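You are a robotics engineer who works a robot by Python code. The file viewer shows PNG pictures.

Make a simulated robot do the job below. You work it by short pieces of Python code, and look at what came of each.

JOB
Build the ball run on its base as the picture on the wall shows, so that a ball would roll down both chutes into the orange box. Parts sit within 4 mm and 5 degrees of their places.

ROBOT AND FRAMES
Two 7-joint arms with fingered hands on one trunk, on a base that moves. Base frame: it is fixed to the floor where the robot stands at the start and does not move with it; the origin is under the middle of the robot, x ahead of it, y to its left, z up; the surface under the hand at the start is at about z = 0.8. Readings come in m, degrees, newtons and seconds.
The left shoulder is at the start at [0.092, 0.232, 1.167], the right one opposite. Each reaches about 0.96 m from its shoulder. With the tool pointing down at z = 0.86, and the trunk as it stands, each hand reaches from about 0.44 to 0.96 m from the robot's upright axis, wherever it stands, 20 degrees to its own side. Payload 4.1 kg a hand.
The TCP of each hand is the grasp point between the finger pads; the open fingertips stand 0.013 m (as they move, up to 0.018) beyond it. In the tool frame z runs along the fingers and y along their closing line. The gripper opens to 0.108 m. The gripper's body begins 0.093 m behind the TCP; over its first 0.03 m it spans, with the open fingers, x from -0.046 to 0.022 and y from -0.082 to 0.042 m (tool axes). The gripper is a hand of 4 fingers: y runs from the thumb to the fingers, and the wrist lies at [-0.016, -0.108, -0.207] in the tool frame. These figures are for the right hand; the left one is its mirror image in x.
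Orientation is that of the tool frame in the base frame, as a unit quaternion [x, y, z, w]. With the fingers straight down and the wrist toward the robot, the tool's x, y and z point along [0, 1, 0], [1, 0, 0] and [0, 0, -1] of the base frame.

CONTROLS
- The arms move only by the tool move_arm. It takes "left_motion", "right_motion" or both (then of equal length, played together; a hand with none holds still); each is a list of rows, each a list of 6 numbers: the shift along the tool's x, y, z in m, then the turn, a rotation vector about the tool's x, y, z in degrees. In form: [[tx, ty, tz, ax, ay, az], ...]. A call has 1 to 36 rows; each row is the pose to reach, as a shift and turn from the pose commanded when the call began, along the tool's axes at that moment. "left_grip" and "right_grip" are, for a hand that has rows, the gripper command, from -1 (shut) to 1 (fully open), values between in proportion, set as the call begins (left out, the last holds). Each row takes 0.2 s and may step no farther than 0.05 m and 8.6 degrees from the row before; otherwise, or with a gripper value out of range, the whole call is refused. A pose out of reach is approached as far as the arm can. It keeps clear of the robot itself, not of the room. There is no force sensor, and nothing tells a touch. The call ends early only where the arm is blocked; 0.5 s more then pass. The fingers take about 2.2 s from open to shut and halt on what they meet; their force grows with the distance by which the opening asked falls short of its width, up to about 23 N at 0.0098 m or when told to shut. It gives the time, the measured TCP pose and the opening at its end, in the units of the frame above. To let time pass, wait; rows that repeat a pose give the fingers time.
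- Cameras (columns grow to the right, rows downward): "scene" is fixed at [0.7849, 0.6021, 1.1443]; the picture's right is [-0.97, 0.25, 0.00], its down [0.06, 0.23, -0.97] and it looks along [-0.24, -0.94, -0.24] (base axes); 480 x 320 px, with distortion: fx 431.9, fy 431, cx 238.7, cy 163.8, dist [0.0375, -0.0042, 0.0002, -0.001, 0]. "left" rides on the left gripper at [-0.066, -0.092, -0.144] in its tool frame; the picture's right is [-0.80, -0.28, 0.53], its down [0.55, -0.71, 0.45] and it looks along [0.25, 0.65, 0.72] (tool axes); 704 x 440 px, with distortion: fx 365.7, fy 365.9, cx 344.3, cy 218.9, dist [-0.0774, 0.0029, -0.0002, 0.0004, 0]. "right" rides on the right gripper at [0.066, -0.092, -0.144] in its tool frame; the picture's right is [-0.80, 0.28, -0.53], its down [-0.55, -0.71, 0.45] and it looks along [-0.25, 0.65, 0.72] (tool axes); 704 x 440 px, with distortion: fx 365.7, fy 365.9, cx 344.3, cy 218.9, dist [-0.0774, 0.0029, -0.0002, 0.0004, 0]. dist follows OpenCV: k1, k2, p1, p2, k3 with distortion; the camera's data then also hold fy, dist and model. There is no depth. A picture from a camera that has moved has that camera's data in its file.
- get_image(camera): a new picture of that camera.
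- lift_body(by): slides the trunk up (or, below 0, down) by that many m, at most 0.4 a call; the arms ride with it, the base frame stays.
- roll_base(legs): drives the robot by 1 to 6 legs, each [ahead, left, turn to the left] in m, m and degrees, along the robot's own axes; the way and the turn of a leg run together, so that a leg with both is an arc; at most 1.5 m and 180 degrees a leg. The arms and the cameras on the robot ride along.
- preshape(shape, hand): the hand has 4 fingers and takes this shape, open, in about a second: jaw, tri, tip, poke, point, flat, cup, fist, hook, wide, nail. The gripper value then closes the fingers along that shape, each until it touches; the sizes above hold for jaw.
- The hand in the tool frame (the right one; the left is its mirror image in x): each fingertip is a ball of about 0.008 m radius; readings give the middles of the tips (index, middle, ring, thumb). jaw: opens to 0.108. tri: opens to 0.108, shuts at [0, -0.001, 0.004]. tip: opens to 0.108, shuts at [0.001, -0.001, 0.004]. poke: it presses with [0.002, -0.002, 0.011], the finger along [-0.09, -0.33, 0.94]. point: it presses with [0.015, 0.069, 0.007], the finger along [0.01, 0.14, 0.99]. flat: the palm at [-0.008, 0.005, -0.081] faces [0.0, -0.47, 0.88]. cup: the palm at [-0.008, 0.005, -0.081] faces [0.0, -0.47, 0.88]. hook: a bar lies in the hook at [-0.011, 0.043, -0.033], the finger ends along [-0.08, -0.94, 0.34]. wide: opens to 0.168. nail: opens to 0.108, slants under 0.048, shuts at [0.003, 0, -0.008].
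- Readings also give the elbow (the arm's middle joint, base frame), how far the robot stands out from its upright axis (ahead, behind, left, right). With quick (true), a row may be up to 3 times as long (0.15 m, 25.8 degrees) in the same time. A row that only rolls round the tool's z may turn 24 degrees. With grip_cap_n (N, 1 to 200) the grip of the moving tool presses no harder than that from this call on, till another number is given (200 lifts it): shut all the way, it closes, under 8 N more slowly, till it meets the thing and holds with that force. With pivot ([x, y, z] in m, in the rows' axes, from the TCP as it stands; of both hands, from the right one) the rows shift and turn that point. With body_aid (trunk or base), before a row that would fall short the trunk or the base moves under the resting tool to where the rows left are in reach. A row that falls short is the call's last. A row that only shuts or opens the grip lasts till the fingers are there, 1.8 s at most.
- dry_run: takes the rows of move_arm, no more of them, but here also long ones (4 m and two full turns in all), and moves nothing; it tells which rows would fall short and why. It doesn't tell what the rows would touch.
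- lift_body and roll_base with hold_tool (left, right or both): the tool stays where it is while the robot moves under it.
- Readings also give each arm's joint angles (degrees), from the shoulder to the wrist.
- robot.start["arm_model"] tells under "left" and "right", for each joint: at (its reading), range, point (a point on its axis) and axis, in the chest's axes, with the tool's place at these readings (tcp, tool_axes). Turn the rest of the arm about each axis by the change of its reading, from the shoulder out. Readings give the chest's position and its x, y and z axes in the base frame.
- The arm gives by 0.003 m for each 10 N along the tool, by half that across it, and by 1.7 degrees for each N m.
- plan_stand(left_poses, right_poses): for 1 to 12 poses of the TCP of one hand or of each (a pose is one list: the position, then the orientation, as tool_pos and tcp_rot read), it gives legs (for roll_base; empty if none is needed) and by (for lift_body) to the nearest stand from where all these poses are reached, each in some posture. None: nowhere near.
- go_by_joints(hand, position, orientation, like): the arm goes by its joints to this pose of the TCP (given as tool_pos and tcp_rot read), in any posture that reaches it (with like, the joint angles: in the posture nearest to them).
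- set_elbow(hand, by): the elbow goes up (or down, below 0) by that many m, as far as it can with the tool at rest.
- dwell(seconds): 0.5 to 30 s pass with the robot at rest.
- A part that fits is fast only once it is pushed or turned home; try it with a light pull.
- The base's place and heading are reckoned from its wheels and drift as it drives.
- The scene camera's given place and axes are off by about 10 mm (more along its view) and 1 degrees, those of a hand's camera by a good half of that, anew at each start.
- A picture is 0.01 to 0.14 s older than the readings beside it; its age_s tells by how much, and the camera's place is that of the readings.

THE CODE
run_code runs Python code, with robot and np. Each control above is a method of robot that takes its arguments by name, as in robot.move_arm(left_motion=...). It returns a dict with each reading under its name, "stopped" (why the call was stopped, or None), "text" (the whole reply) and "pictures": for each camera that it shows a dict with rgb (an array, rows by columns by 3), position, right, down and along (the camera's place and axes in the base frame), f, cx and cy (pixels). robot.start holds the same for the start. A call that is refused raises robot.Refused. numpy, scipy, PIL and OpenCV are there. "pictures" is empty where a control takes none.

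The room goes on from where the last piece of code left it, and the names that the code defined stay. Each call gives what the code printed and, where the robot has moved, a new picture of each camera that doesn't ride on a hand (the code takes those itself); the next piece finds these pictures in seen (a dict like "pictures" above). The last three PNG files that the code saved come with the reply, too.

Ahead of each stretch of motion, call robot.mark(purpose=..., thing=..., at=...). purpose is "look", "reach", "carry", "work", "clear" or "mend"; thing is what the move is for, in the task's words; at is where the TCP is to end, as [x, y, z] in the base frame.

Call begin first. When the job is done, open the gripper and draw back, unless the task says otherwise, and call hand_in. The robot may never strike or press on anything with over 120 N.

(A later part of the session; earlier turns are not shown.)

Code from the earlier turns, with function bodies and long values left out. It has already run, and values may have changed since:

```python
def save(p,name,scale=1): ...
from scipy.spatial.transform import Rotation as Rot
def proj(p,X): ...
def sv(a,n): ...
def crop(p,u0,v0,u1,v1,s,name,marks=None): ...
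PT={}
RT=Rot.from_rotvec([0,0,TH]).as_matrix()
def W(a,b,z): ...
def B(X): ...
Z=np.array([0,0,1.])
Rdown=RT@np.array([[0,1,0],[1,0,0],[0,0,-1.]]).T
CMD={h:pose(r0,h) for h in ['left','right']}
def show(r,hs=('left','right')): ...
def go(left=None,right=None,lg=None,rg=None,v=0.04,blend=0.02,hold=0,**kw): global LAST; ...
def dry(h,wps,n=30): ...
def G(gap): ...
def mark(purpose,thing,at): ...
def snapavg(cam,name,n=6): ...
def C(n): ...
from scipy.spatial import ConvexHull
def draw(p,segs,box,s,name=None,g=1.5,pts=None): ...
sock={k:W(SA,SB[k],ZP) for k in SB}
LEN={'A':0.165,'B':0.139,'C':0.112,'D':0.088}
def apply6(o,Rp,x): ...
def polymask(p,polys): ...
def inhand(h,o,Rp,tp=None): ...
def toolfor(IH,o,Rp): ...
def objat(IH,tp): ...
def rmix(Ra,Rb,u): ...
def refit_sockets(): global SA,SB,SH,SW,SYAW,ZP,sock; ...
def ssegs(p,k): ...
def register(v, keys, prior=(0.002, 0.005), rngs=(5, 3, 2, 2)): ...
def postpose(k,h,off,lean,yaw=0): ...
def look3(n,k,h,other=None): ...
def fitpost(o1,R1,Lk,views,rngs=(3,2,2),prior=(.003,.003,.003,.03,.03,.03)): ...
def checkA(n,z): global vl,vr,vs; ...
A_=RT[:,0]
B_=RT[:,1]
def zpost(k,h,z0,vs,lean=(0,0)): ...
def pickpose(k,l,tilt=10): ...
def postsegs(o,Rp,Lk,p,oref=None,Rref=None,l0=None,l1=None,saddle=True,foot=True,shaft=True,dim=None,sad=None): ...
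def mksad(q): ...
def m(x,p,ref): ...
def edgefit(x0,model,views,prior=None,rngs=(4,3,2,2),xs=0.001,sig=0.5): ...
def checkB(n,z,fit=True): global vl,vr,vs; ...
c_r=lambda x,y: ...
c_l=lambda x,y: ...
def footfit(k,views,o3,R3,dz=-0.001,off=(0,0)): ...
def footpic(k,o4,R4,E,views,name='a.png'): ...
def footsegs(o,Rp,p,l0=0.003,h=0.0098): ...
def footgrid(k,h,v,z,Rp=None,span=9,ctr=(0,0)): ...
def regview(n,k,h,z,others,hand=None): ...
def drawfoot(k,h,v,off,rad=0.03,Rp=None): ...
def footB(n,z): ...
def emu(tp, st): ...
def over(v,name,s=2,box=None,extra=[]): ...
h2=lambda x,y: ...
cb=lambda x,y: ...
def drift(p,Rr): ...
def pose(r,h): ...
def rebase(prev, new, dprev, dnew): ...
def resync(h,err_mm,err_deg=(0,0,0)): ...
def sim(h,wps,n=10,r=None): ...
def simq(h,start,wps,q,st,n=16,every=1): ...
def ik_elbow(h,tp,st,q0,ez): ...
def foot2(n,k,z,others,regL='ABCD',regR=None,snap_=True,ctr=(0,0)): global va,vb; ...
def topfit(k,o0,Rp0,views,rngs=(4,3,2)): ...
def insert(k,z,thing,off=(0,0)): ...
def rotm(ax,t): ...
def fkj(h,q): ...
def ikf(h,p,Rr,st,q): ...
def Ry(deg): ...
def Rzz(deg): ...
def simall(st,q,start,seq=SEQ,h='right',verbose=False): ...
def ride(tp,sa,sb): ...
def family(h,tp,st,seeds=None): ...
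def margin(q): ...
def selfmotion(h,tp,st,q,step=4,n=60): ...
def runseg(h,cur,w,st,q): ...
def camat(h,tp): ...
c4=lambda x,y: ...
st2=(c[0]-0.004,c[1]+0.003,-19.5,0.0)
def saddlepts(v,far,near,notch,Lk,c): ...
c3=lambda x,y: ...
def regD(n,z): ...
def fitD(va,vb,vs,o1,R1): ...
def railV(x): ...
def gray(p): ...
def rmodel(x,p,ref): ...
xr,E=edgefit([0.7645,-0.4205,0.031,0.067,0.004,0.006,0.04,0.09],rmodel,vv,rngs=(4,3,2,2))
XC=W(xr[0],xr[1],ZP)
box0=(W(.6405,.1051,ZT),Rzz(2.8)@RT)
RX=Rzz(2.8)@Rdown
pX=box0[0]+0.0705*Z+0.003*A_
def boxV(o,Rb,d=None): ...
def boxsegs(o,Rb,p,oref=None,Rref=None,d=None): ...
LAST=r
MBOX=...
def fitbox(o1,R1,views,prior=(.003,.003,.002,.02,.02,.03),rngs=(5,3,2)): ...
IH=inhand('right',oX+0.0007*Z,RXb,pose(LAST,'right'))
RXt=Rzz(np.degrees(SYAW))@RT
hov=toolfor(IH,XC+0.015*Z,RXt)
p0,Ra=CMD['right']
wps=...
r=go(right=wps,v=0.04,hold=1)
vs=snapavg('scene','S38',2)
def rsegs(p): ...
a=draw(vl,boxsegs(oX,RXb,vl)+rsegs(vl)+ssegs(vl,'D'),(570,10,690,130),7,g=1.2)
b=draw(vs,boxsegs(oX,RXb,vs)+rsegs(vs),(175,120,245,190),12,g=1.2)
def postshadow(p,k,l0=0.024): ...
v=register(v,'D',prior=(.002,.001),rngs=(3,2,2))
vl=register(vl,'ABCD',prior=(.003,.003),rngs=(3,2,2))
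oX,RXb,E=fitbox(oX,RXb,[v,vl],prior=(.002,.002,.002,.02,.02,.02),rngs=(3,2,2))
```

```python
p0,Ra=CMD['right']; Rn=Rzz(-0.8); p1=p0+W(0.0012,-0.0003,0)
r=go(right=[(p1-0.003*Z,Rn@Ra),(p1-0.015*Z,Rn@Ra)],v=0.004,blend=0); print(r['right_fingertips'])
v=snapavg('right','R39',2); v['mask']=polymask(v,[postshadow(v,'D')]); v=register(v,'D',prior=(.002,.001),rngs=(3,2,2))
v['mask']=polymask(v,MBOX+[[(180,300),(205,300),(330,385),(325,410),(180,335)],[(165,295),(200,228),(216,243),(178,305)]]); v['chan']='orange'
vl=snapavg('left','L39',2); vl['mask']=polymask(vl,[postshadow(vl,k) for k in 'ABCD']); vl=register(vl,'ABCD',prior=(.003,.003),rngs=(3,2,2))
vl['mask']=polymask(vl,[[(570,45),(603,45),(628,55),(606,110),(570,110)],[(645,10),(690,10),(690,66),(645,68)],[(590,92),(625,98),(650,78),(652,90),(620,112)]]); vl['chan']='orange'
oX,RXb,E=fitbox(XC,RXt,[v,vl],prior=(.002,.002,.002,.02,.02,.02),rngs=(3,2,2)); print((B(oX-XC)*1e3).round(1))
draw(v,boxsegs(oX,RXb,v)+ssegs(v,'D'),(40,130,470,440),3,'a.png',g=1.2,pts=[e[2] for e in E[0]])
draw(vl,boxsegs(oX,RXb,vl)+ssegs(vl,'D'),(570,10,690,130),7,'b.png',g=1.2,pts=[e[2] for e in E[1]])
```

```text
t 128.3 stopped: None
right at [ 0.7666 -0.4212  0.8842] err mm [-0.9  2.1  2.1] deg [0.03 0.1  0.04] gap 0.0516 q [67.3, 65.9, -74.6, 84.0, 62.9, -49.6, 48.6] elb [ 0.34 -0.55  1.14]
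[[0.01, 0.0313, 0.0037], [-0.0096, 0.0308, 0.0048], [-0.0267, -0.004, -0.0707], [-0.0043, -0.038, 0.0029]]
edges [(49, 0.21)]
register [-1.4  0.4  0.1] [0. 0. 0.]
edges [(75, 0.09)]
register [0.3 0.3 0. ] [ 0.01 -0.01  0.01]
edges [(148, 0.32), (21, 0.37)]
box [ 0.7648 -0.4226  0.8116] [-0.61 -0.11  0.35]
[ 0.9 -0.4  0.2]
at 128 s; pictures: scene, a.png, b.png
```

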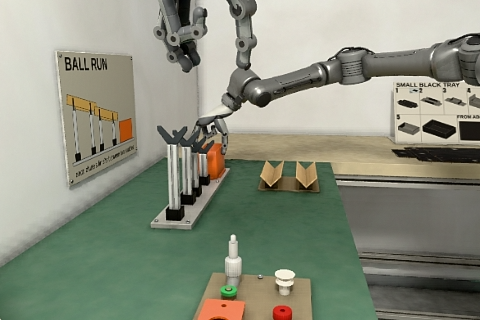

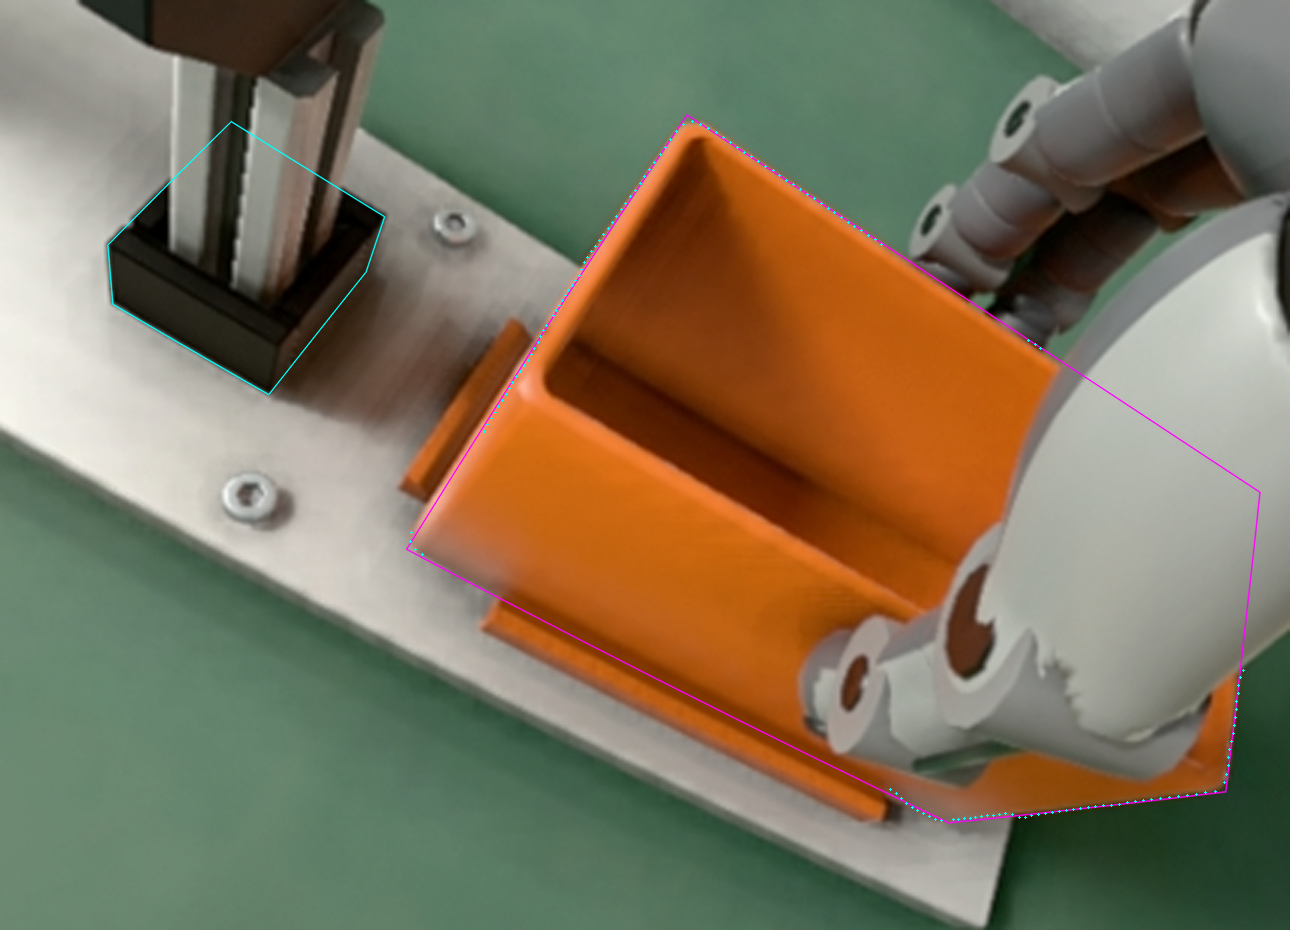

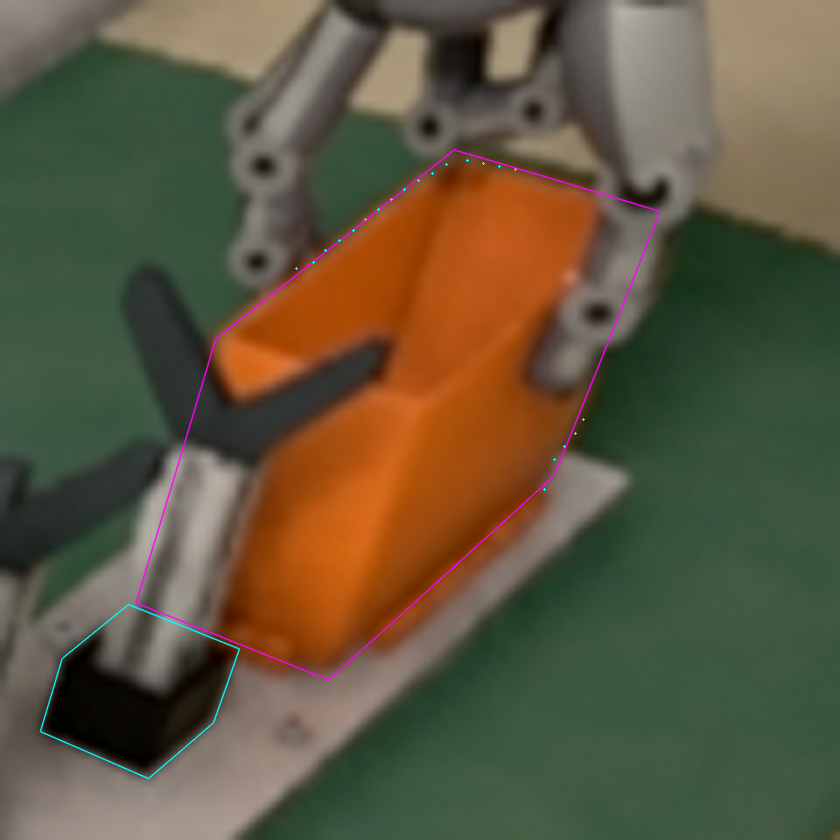

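```python
import inspect
print(B(CMD['right'][0]), CMD['right'][1])
print(Rdown)
print(LAST['text'])
```

```text
[ 0.76756876 -0.42329786  0.88209344] [[ 4.01617811e-01  9.15762765e-01 -9.03830814e-03]
 [ 9.15807360e-01 -4.01599443e-01  3.84269726e-03]
 [-1.10780446e-04 -9.82064478e-03 -9.99951770e-01]]
[[ 0.38584221  0.92256479  0.        ]
 [ 0.92256479 -0.38584221  0.        ]
 [ 0.          0.         -1.        ]]
clock: 128.3
left_tool_pos: [0.6796, 0.0654, 1.1496]
left_tcp_rot: [0.899, 0.4, -0.163, 0.069]
left_finger_gap: 0.06
left_shape: tri
left_fingertips: [[-0.0102, 0.0375, 0.0041], [0.0097, 0.0377, 0.0039], [0.0273, -0.0075, -0.0597], [0.0042, -0.0387, 0.0028]]
left_joint angles: [72.4, 79.4, -42.8, 95.2, 108.3, -72.3, 20.0]
left_elbow: [0.3989, 0.4, 1.2173]
right_tool_pos: [0.5447, -0.686, 0.8842]
right_tcp_rot: [0.837, 0.547, -0.003, -0.005]
right_finger_gap: 0.0516
right_shape: tri
right_fingertips: [[0.01, 0.0313, 0.0037], [-0.0096, 0.0308, 0.0048], [-0.0267, -0.004, -0.0707], [-0.0043, -0.038, 0.0029]]
right_joint angles: [67.3, 65.9, -74.6, 84.0, 62.9, -49.6, 48.6]
right_elbow: [0.0967, -0.6386, 1.1397]
right joints allow a turn about the tool's z of: [100.0, -60.0]
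trunk travel left (down, up): [-0.65, 0.29]
robot x, y, heading: [-0.0595, -0.031, -19.6]
stands out: [0.855, 0.289, 0.633, 0.594]
chest position: [-0.0517, -0.0345, 1.1406]
chest axes: [[0.9427, -0.3336, -0.0039], [0.3336, 0.9427, -0.0003], [0.0037, -0.001, 1.0]]
at 128 s; pictures: none, as the robot has not moved
```

```python
vs=snapavg('scene','S40',4); vl=snapavg('left','L40',4); vr=snapavg('right','R40',4)
save(vs,'a.png',2); save(vl,'b.png',2); save(vr,'c.png',2)
```

```text
at 128 s; pictures: a.png, b.png, c.png
```

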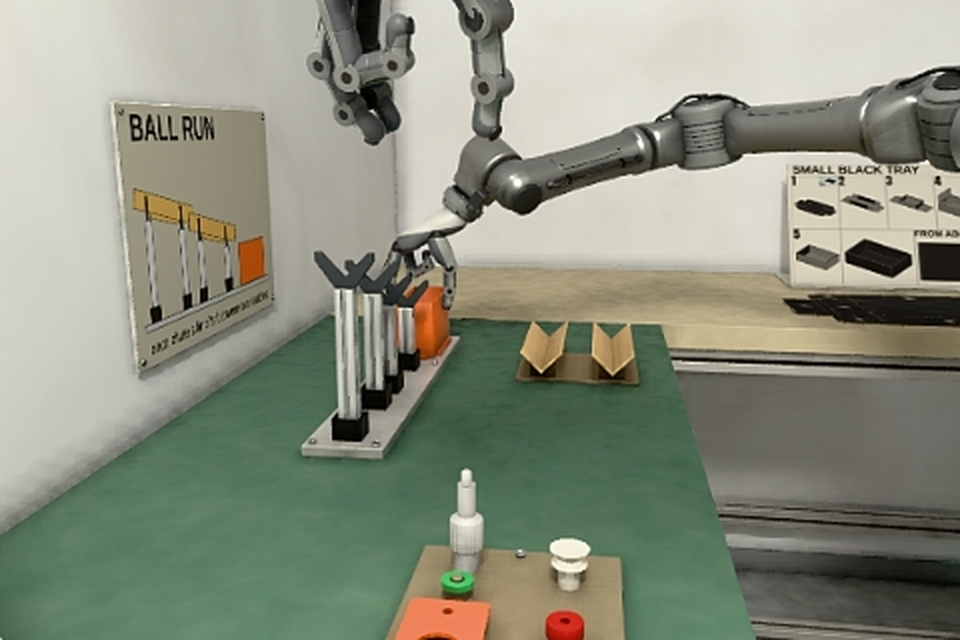

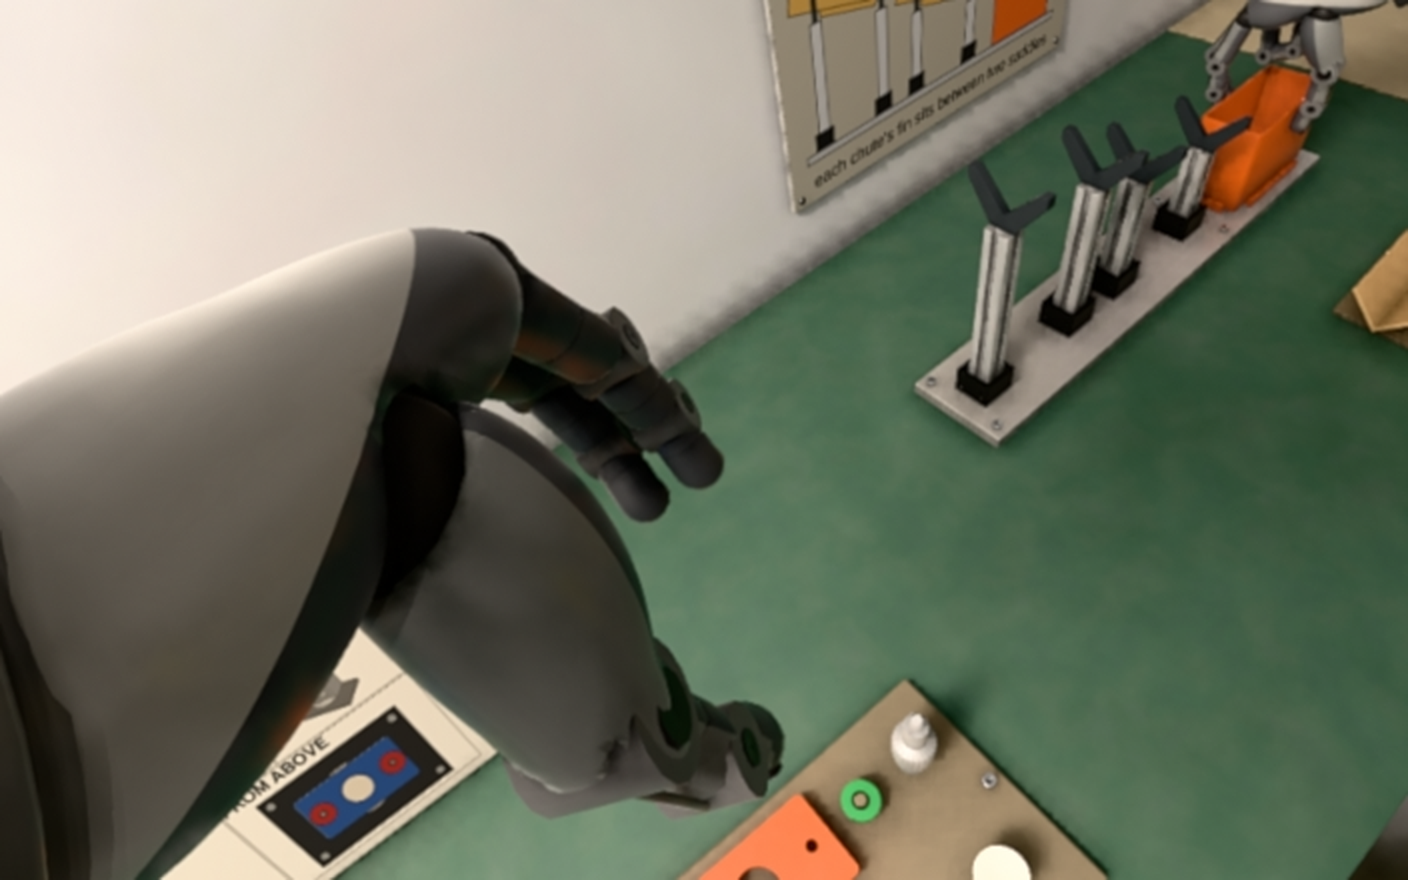

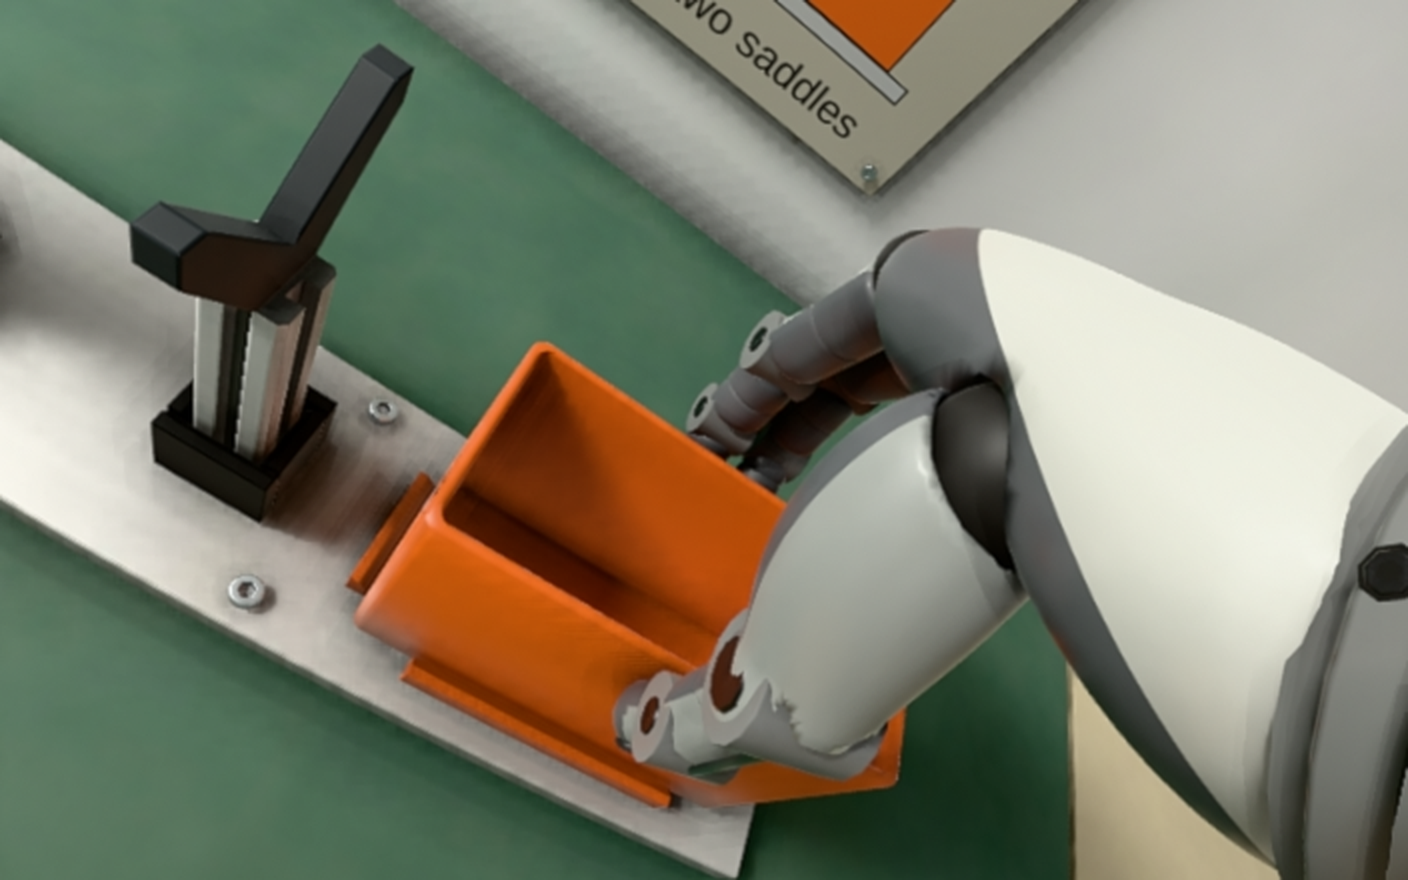

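```python
p0,Ra=CMD['right']
q=np.array(LAST['right_joint angles'])
w1=[(p0+0.062*Z,Ra),(W(0.66,-0.395,0.955),Rdown),(W(0.575,-0.3735,0.915),Rdown)]
q1,em,mm,cl,pts=runseg('right',CMD['right'],w1,st2,q); print(q1.round(),em,mm,cl,B(pts[3]).round(3))
w2=[(W(0.575,-0.3735,0.848),Rdown)]
q2,em,mm,cl,pts=runseg('right',w1[-1],w2,st2,q1); print(q2.round(),em,mm,cl,B(pts[3]).round(3))
Rslope=Ry(12.8)@Rdown
w3=[(W(0.575,-0.3735,0.93),Rdown),(W(0.66,-0.31,1.03),rmix(Rdown,Rslope,.5)),(W(.764,-.2565,1.0),Rslope),(W(.764,-.2565,.955),Rslope)]
q3,em,mm,cl,pts=runseg('right',w2[-1],w3,st2,q2); print(q3.round(),em,mm,cl,B(pts[3]).round(3))
w4=[(W(.764,-.2565,1.02),Rslope),(W(0.62,-0.33,1.0),rmix(Rdown,Rslope,.5)),(W(0.479,-0.3735,0.915),Rdown),(W(0.479,-0.3735,0.848),Rdown)]
q4,em,mm,cl,pts=runseg('right',w3[-1],w4,st2,q3); print(q4.round(),em,mm,cl,B(pts[3]).round(3))
w5=[(W(0.479,-0.3735,0.93),Rdown),(W(0.62,-0.2,1.07),rmix(Rdown,Rslope,.5)),(W(.764,-.0815,1.06),Rslope),(W(.764,-.0815,1.008),Rslope)]
q5,em,mm,cl,pts=runseg('right',w4[-1],w5,st2,q4); print(q5.round(),em,mm,cl,B(pts[3]).round(3))
print(B(Rslope.T).round(3))
dry('right',w1+w2)
for n in ['R23','R30']:
    save(C(n),n+'.png',2)
crop(C('S40'),250,150,330,200,12,'c.png')
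```

```text
[ 59.  87. -73. 128.  46. -58.  76.] 6.025177849205976e-05 15.766789915735728 0.2612908602379485 [ 0.228 -0.627  1.186]
[ 53.  82. -76. 125.  36. -54.  80.] 0.00018671488377641765 15.911876173974775 0.2049509547250502 [ 0.237 -0.624  1.148]
[ 73.  60. -71.  91.  64. -54.  63.] 0.00018806253384795468 16.306441170226066 0.21900369431069777 [ 0.372 -0.512  1.153]
[  91.   90. -132.  137.   13.  -46.  108.] 0.0001558337495795037 3.0 0.21795298220632509 [ 0.219 -0.619  1.253]
[ 115.   40. -125.   88.   82.  -29.   90.] 0.0029395866635627543 3.0 0.22944021170831908 [ 0.404 -0.334  1.343]
[[-0.     0.975  0.222]
 [ 1.     0.    -0.   ]
 [-0.     0.222 -0.975]]
every row is in reach
right fingertips at the last pose, as now bent (base frame): [[0.419, -0.57, 0.844], [0.412, -0.587, 0.844], [0.372, -0.59, 0.919], [0.35, -0.556, 0.845]]
at 128 s; pictures: scene, R23.png, R30.png, c.png
```

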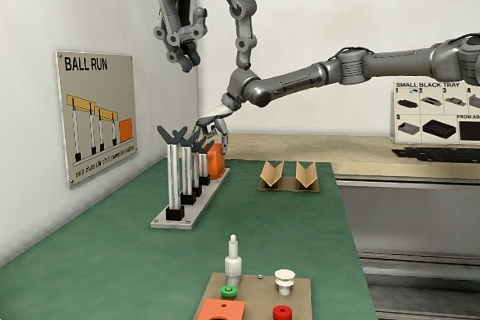

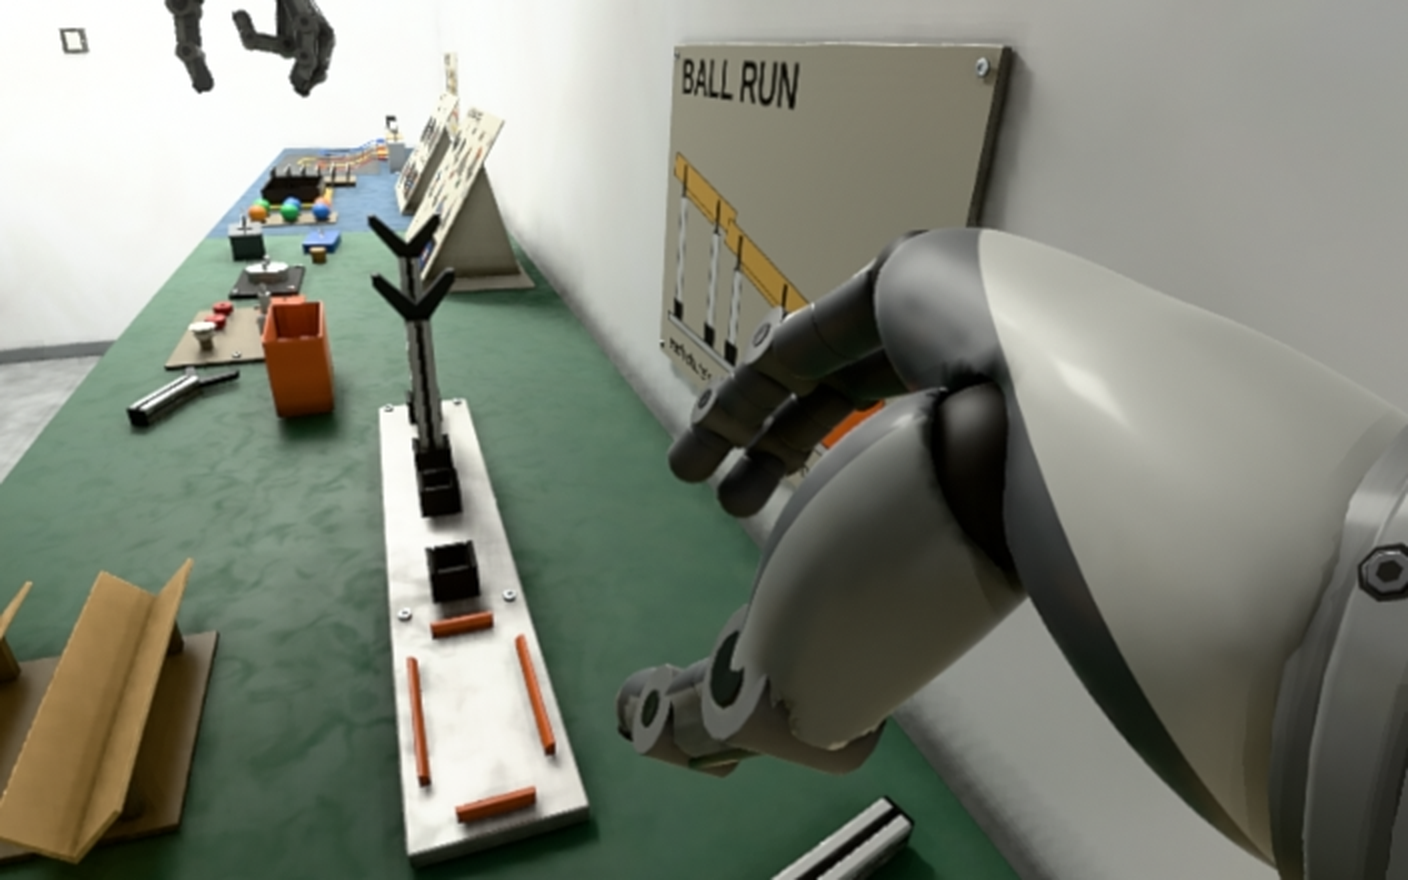

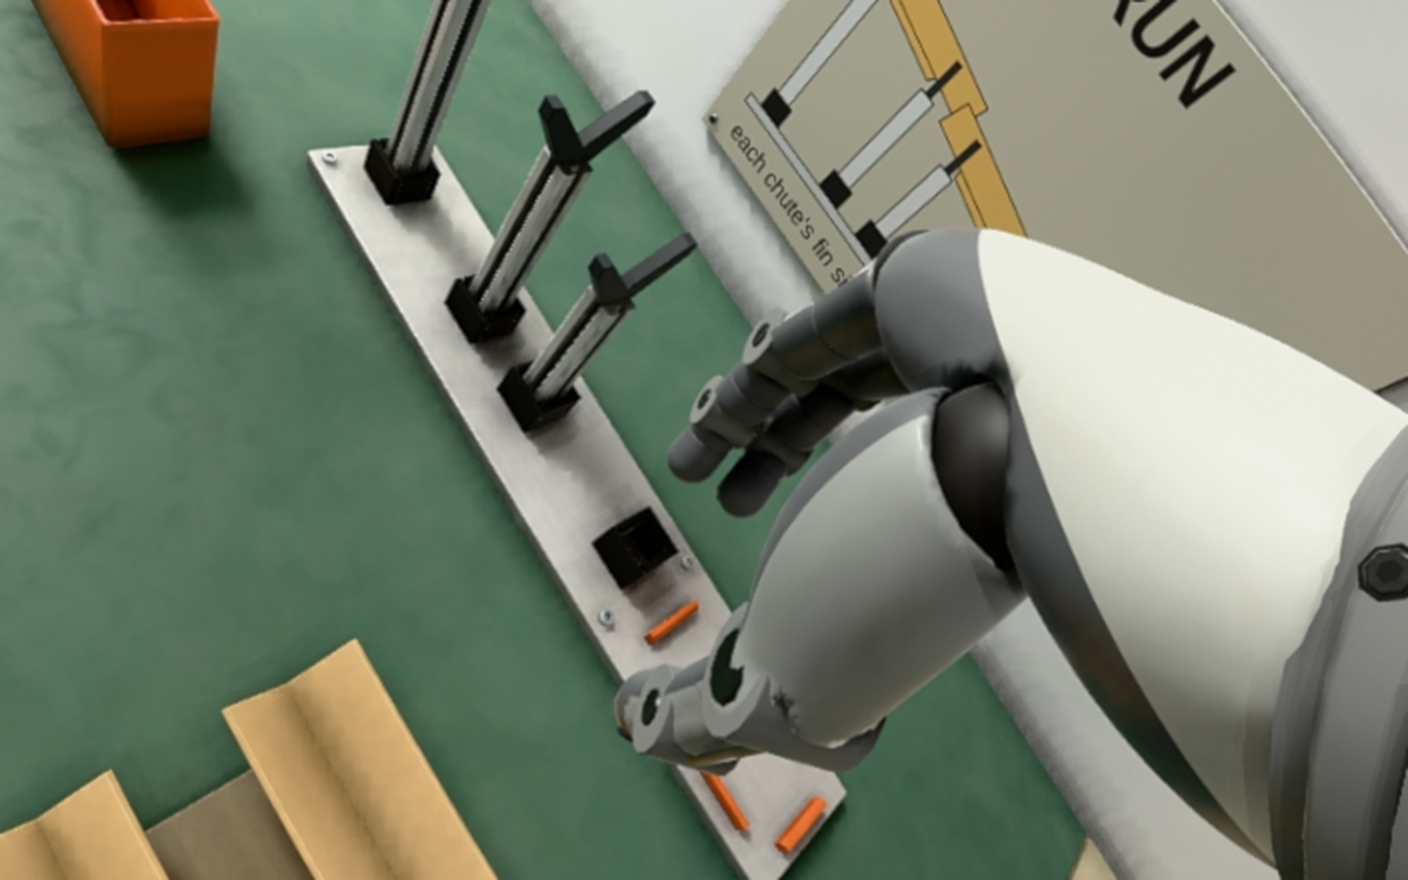

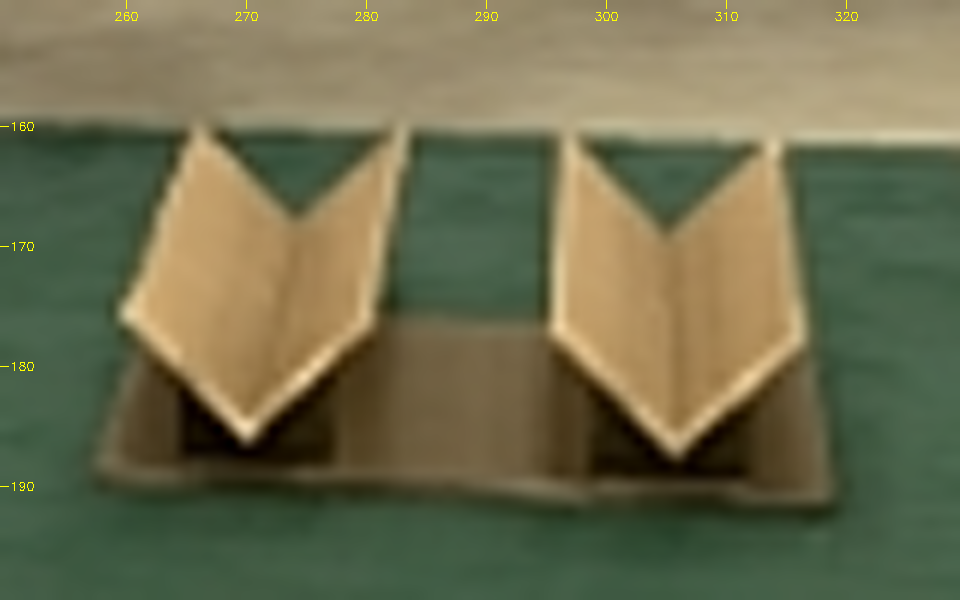

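```python
p0,Ra=CMD['right']
mark('clear','orange box',p0+0.062*Z)
go(right=[(p0+0.003*Z,Ra)],rg=G(0.078),hold=3)
mark('reach','lower chute',W(0.575,-0.3735,0.905))
w1=[(p0+0.066*Z,Ra),(W(0.67,-0.398,0.955),Rdown),(W(0.575,-0.3735,0.94),Rdown),(W(0.575,-0.3735,0.905),Rdown)]
go(right=w1,blend=0.012)
vs=snapavg('scene','S41',4); vl=snapavg('left','L41',4); vr=snapavg('right','R41',4)
save(vr,'c.png',2); crop(vs,150,90,350,230,6,'a.png')
print(LAST['right_joint angles'],LAST['right_fingertips'])
```

```text
t 129.6 stopped: None
right at [ 0.7683 -0.4217  0.8843] err mm [ 0.7  1.6 -0.8] deg [0.   0.26 0.14] gap 0.0798 q [67.5, 65.9, -74.5, 84.0, 63.1, -49.8, 48.4] elb [ 0.33 -0.55  1.14]
t 132.1 stopped: None
right at [ 0.5744 -0.3724  0.9039] err mm [-0.6  1.1 -1.1] deg [ 0.19  0.29 -0.28] gap 0.0793 q [57.9, 86.0, -72.7, 128.2, 45.1, -57.8, 76.3] elb [ 0.23 -0.63  1.18]
[57.9, 86.0, -72.7, 128.2, 45.1, -57.8, 76.3] [[0.0096, 0.0462, 0.0035], [-0.0099, 0.0465, 0.0046], [-0.0275, -0.0076, -0.0597], [-0.005, -0.047, 0.0025]]
at 132 s; pictures: scene, c.png, a.png
```

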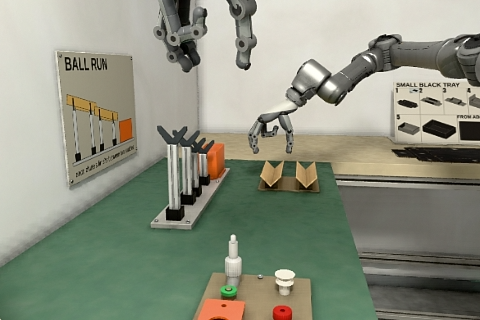

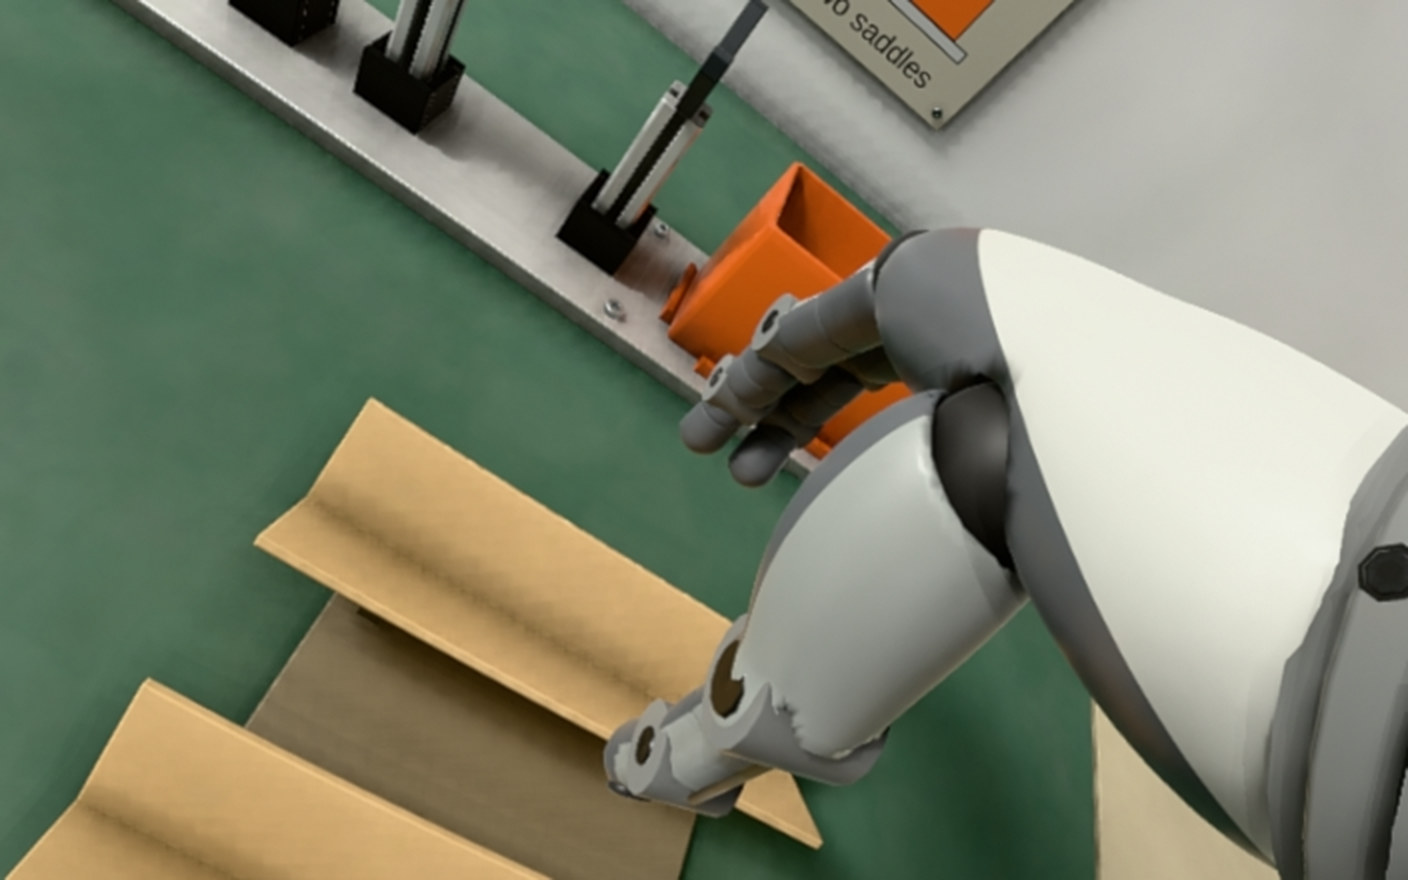

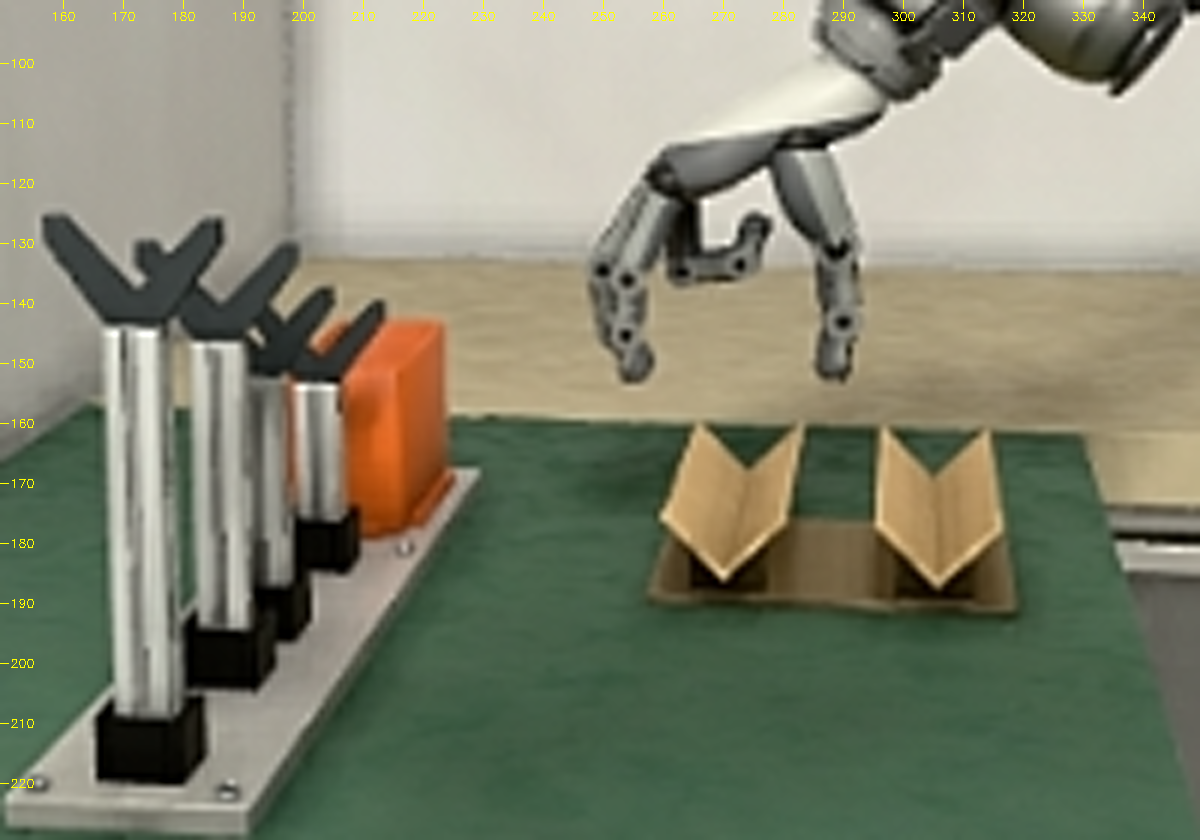

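```python
RC0=np.stack([A_,B_,Z],1)
def cpts(L=0.195,hw=0.0283,t=0.003):
    s=t/np.sqrt(2)
    prof_={'apex':(0,0),'no':(-hw,hw),'nt':(-hw+s,hw+s),'in':(0,2*s),'ft':(hw-s,hw+s),'fo':(hw,hw)}
    return {k+e:np.array([a,sg*L/2,z]) for k,(a,z) in prof_.items() for e,sg in (('L',1),('R',-1))}
def cwire(o,Rp,L=0.195,hw=0.0283,t=0.003,fin=True):
    P={k:o+Rp@v for k,v in cpts(L,hw,t).items()}; ks=['apex','no','nt','in','ft','fo']; s=[]
    for k in ks: s.append((P[k+'L'],P[k+'R']))
    for e in 'LR':
        for i in range(6): s.append((P[ks[i]+e],P[ks[(i+1)%6]+e]))
    if fin:
        f=[o+Rp@np.array(v) for v in [(0,.0475,0),(0,.0475,-.007),(0,-.0475,-.007),(0,-.0475,0)]]
        s+=[(f[i],f[i+1]) for i in range(3)]
    return s
o1=W(0.572,-0.3735,0.8175); o2=W(0.476,-0.3735,0.8175)
vr=C('R41')
crop(vr,115,185,215,295,9,'a.png'); crop(vr,350,370,430,440,9,'b.png')
draw(vr,cwire(o1,RC0)+cwire(o2,RC0),(0,170,440,440),3,'c.png',1)
```

```text
at 132 s; pictures: a.png, b.png, c.png
```

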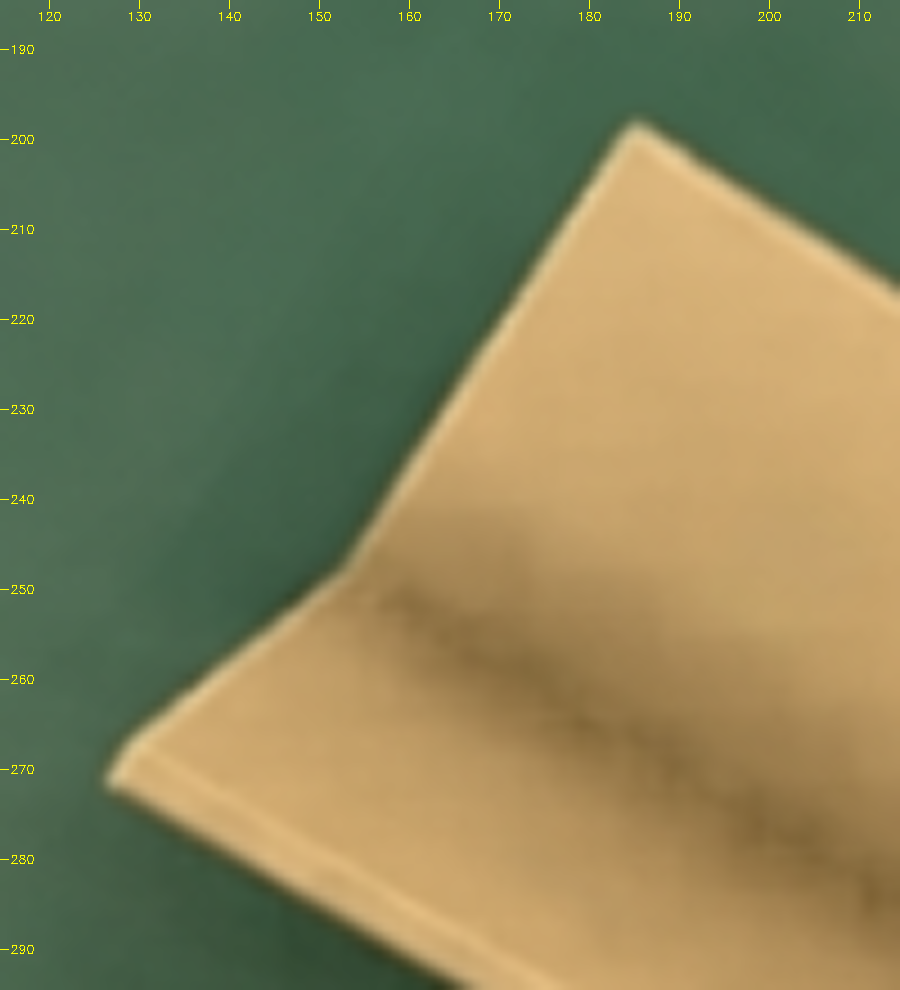

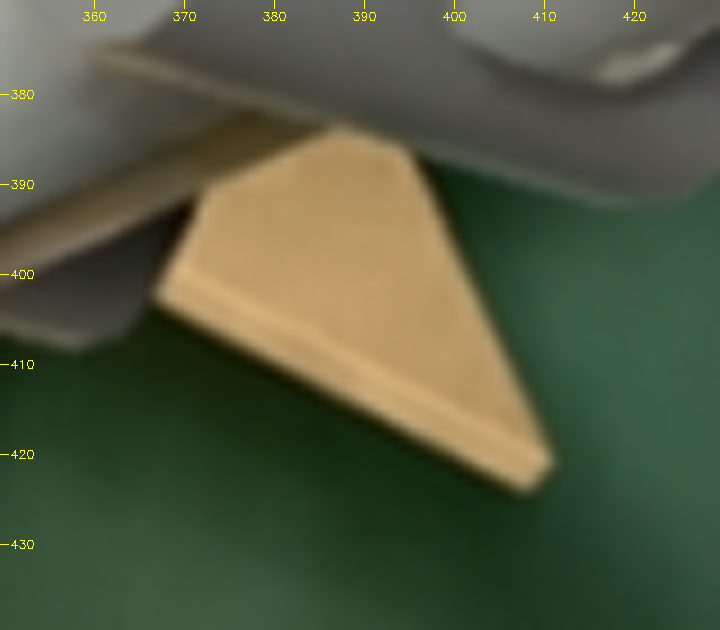

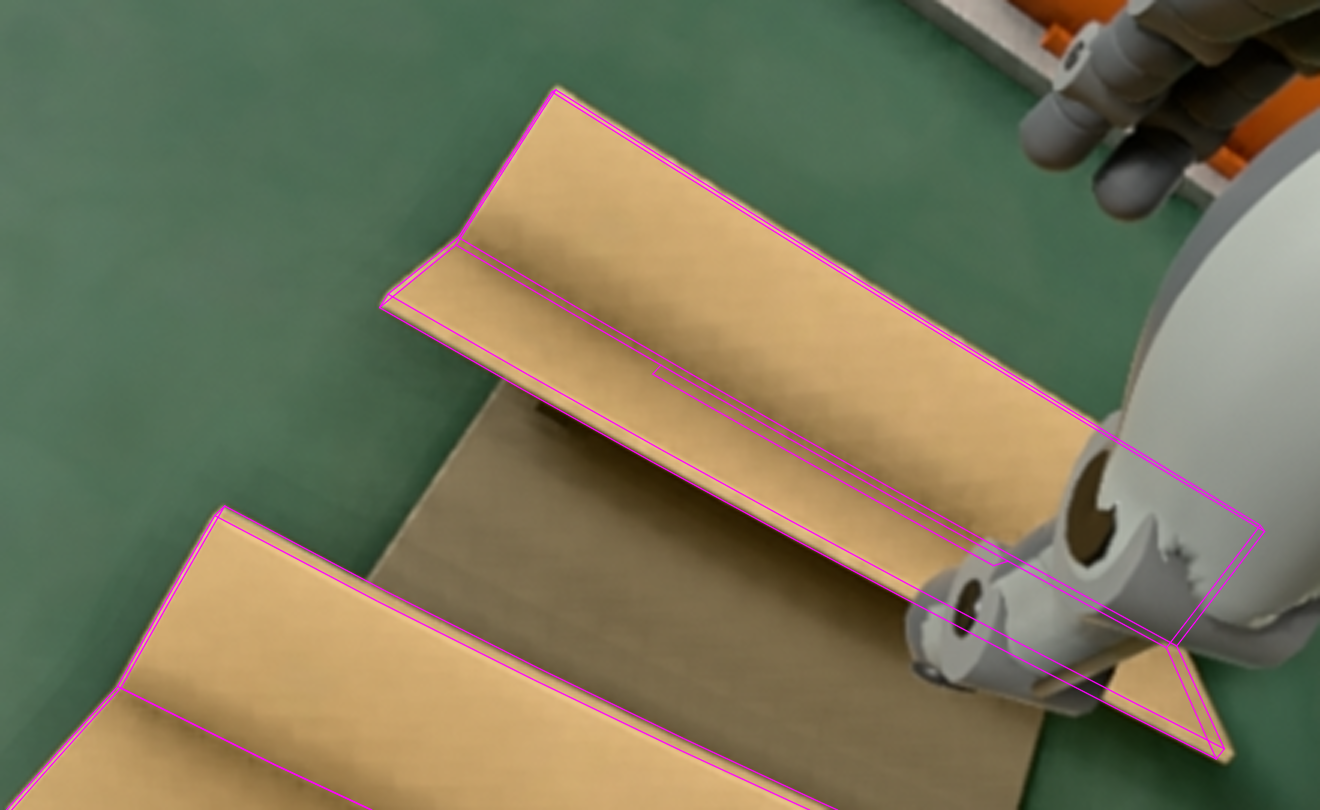

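```python
def cwalls(o,Rp,d,fin=True):
    L,hw,t=d; s=t/np.sqrt(2); out=[]
    for sg in(-1,1):
        pr=[(0,0),(sg*hw,hw),(sg*(hw-s),hw+s),(-sg*s,s)]
        out.append(np.array([o+Rp@np.array([a,e*L/2,z]) for a,z in pr for e in(1,-1)]))
    if fin: out.append(np.array([o+Rp@np.array([a,e*FINL/2,z]) for a in(-.0015,.0015) for z in(-FIND,.002) for e in(1,-1)]))
    return out
FINL,FIND=0.095,0.007
_hc={}
def unionsegs(p,Vs,Vrefs,sgn=1,occ=(),key=None):
    kk=(id(p['rgb']),key,np.concatenate([v.ravel() for v in Vrefs]).tobytes(),p['position'].tobytes())
    if kk not in _hc:
        uv=[proj(p,V) for V in list(Vrefs)+list(occ)]; H=[ConvexHull(u) for u in uv]; lst=[]
        for k in range(len(Vrefs)):
            h=H[k].vertices
            for i in range(len(h)):
                i0,i1=h[i],h[(i+1)%len(h)]; ts=np.linspace(0,1,41); X=Vrefs[k][i0]+ts[:,None]*(Vrefs[k][i1]-Vrefs[k][i0])
                # straight-line test in the undistorted image
                ok=np.ones(41,bool)
                for m,Vm in enumerate(list(Vrefs)+list(occ)):
                    if m==k: continue
                    nrm=lambda Y:np.stack([((Y-p['position'])@p['right']),((Y-p['position'])@p['down'])],1)/((Y-p['position'])@p['along'])[:,None]*366
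                    Hm=ConvexHull(nrm(Vm)); ok&=(nrm(X)@Hm.equations[:,:2].T+Hm.equations[:,2]).max(1)>(0.3 if m<len(Vrefs) else 2.5)
                j=0
                while j<41:
                    if ok[j]:
                        j2=j
                        while j2<40 and ok[j2+1]: j2+=1
                        if j2>j: lst.append((k,i0,i1,ts[j],ts[j2]))
                        j=j2+1
                    else: j+=1
        if len(_hc)>200: _hc.clear()
        _hc[kk]=lst
    return [(Vs[k][a]+(Vs[k][b]-Vs[k][a])*t0,Vs[k][a]+(Vs[k][b]-Vs[k][a])*t1,sgn) for k,a,b,t0,t1 in _hc[kk]]
def wv(n,mask=None,w=1):
    v=C(n) if isinstance(n,str) else dict(n); v['chan']='wood'; v['w']=w
    if mask is not None: v['mask']=polymask(v,mask)
    return v
MOPEN=[[(296,335),(350,305),(375,270),(390,245),(335,250),(330,200),(380,140),(440,110),(704,190),(704,440),(640,440),(505,298),(447,350),(445,395),(385,388),(372,412),(296,400)]]
views=[wv('R41',MOPEN),wv('R23'),wv('R30'),wv('S41',[[(255,150),(325,150),(325,163),(255,163)]]),wv('L41')]
def par(x):
    d=np.array([0.195,0.0283,0.003])+x[:3]
    return d,[(o+x[3+3*i]*A_+x[4+3*i]*B_+x[9]*Z,Rzz(np.degrees(x[5+3*i]))@RC0) for i,o in enumerate((o1,o2))]
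def mdl(x,p,ref):
    s=[]
    (d,ps),(dr_,pr_)=par(x),par(ref)
    for i in range(2):
        s+=unionsegs(p,cwalls(*ps[i],d,False),cwalls(*pr_[i],dr_,False),1,key=i)
    return s
x,E=edgefit(np.zeros(10),mdl,views,prior=lambda x:x/np.array([.005,.002,.0007,.005,.005,.02,.005,.005,.02,.005]),rngs=(4,3,2,2))
d,ps=par(x); print(d.round(4),[B(p[0]).round(4) for p in ps],np.degrees(x[[5,8]]))
draw(views[0],mdl(x,views[0],x),(0,170,440,440),3,'a.png',1,pts=[e[2] for e in E[0]])
draw(views[1],mdl(x,views[1],x),(0,260,140,440),5,'b.png',1,pts=[e[2] for e in E[1]])
draw(views[3],mdl(x,views[3],x),(250,150,330,200),12,'c.png',1,pts=[e[2] for e in E[3]])
```

```text
edges [(337, 0.11), (155, 0.18), (158, 0.2), (47, 0.16), (27, 0.44)]
[0.1963 0.0284 0.0033] [array([ 0.5719, -0.3743,  0.8187]), array([ 0.4753, -0.3743,  0.8187])] [-0.07489182 -0.22539812]
at 132 s; pictures: a.png, b.png, c.png
```

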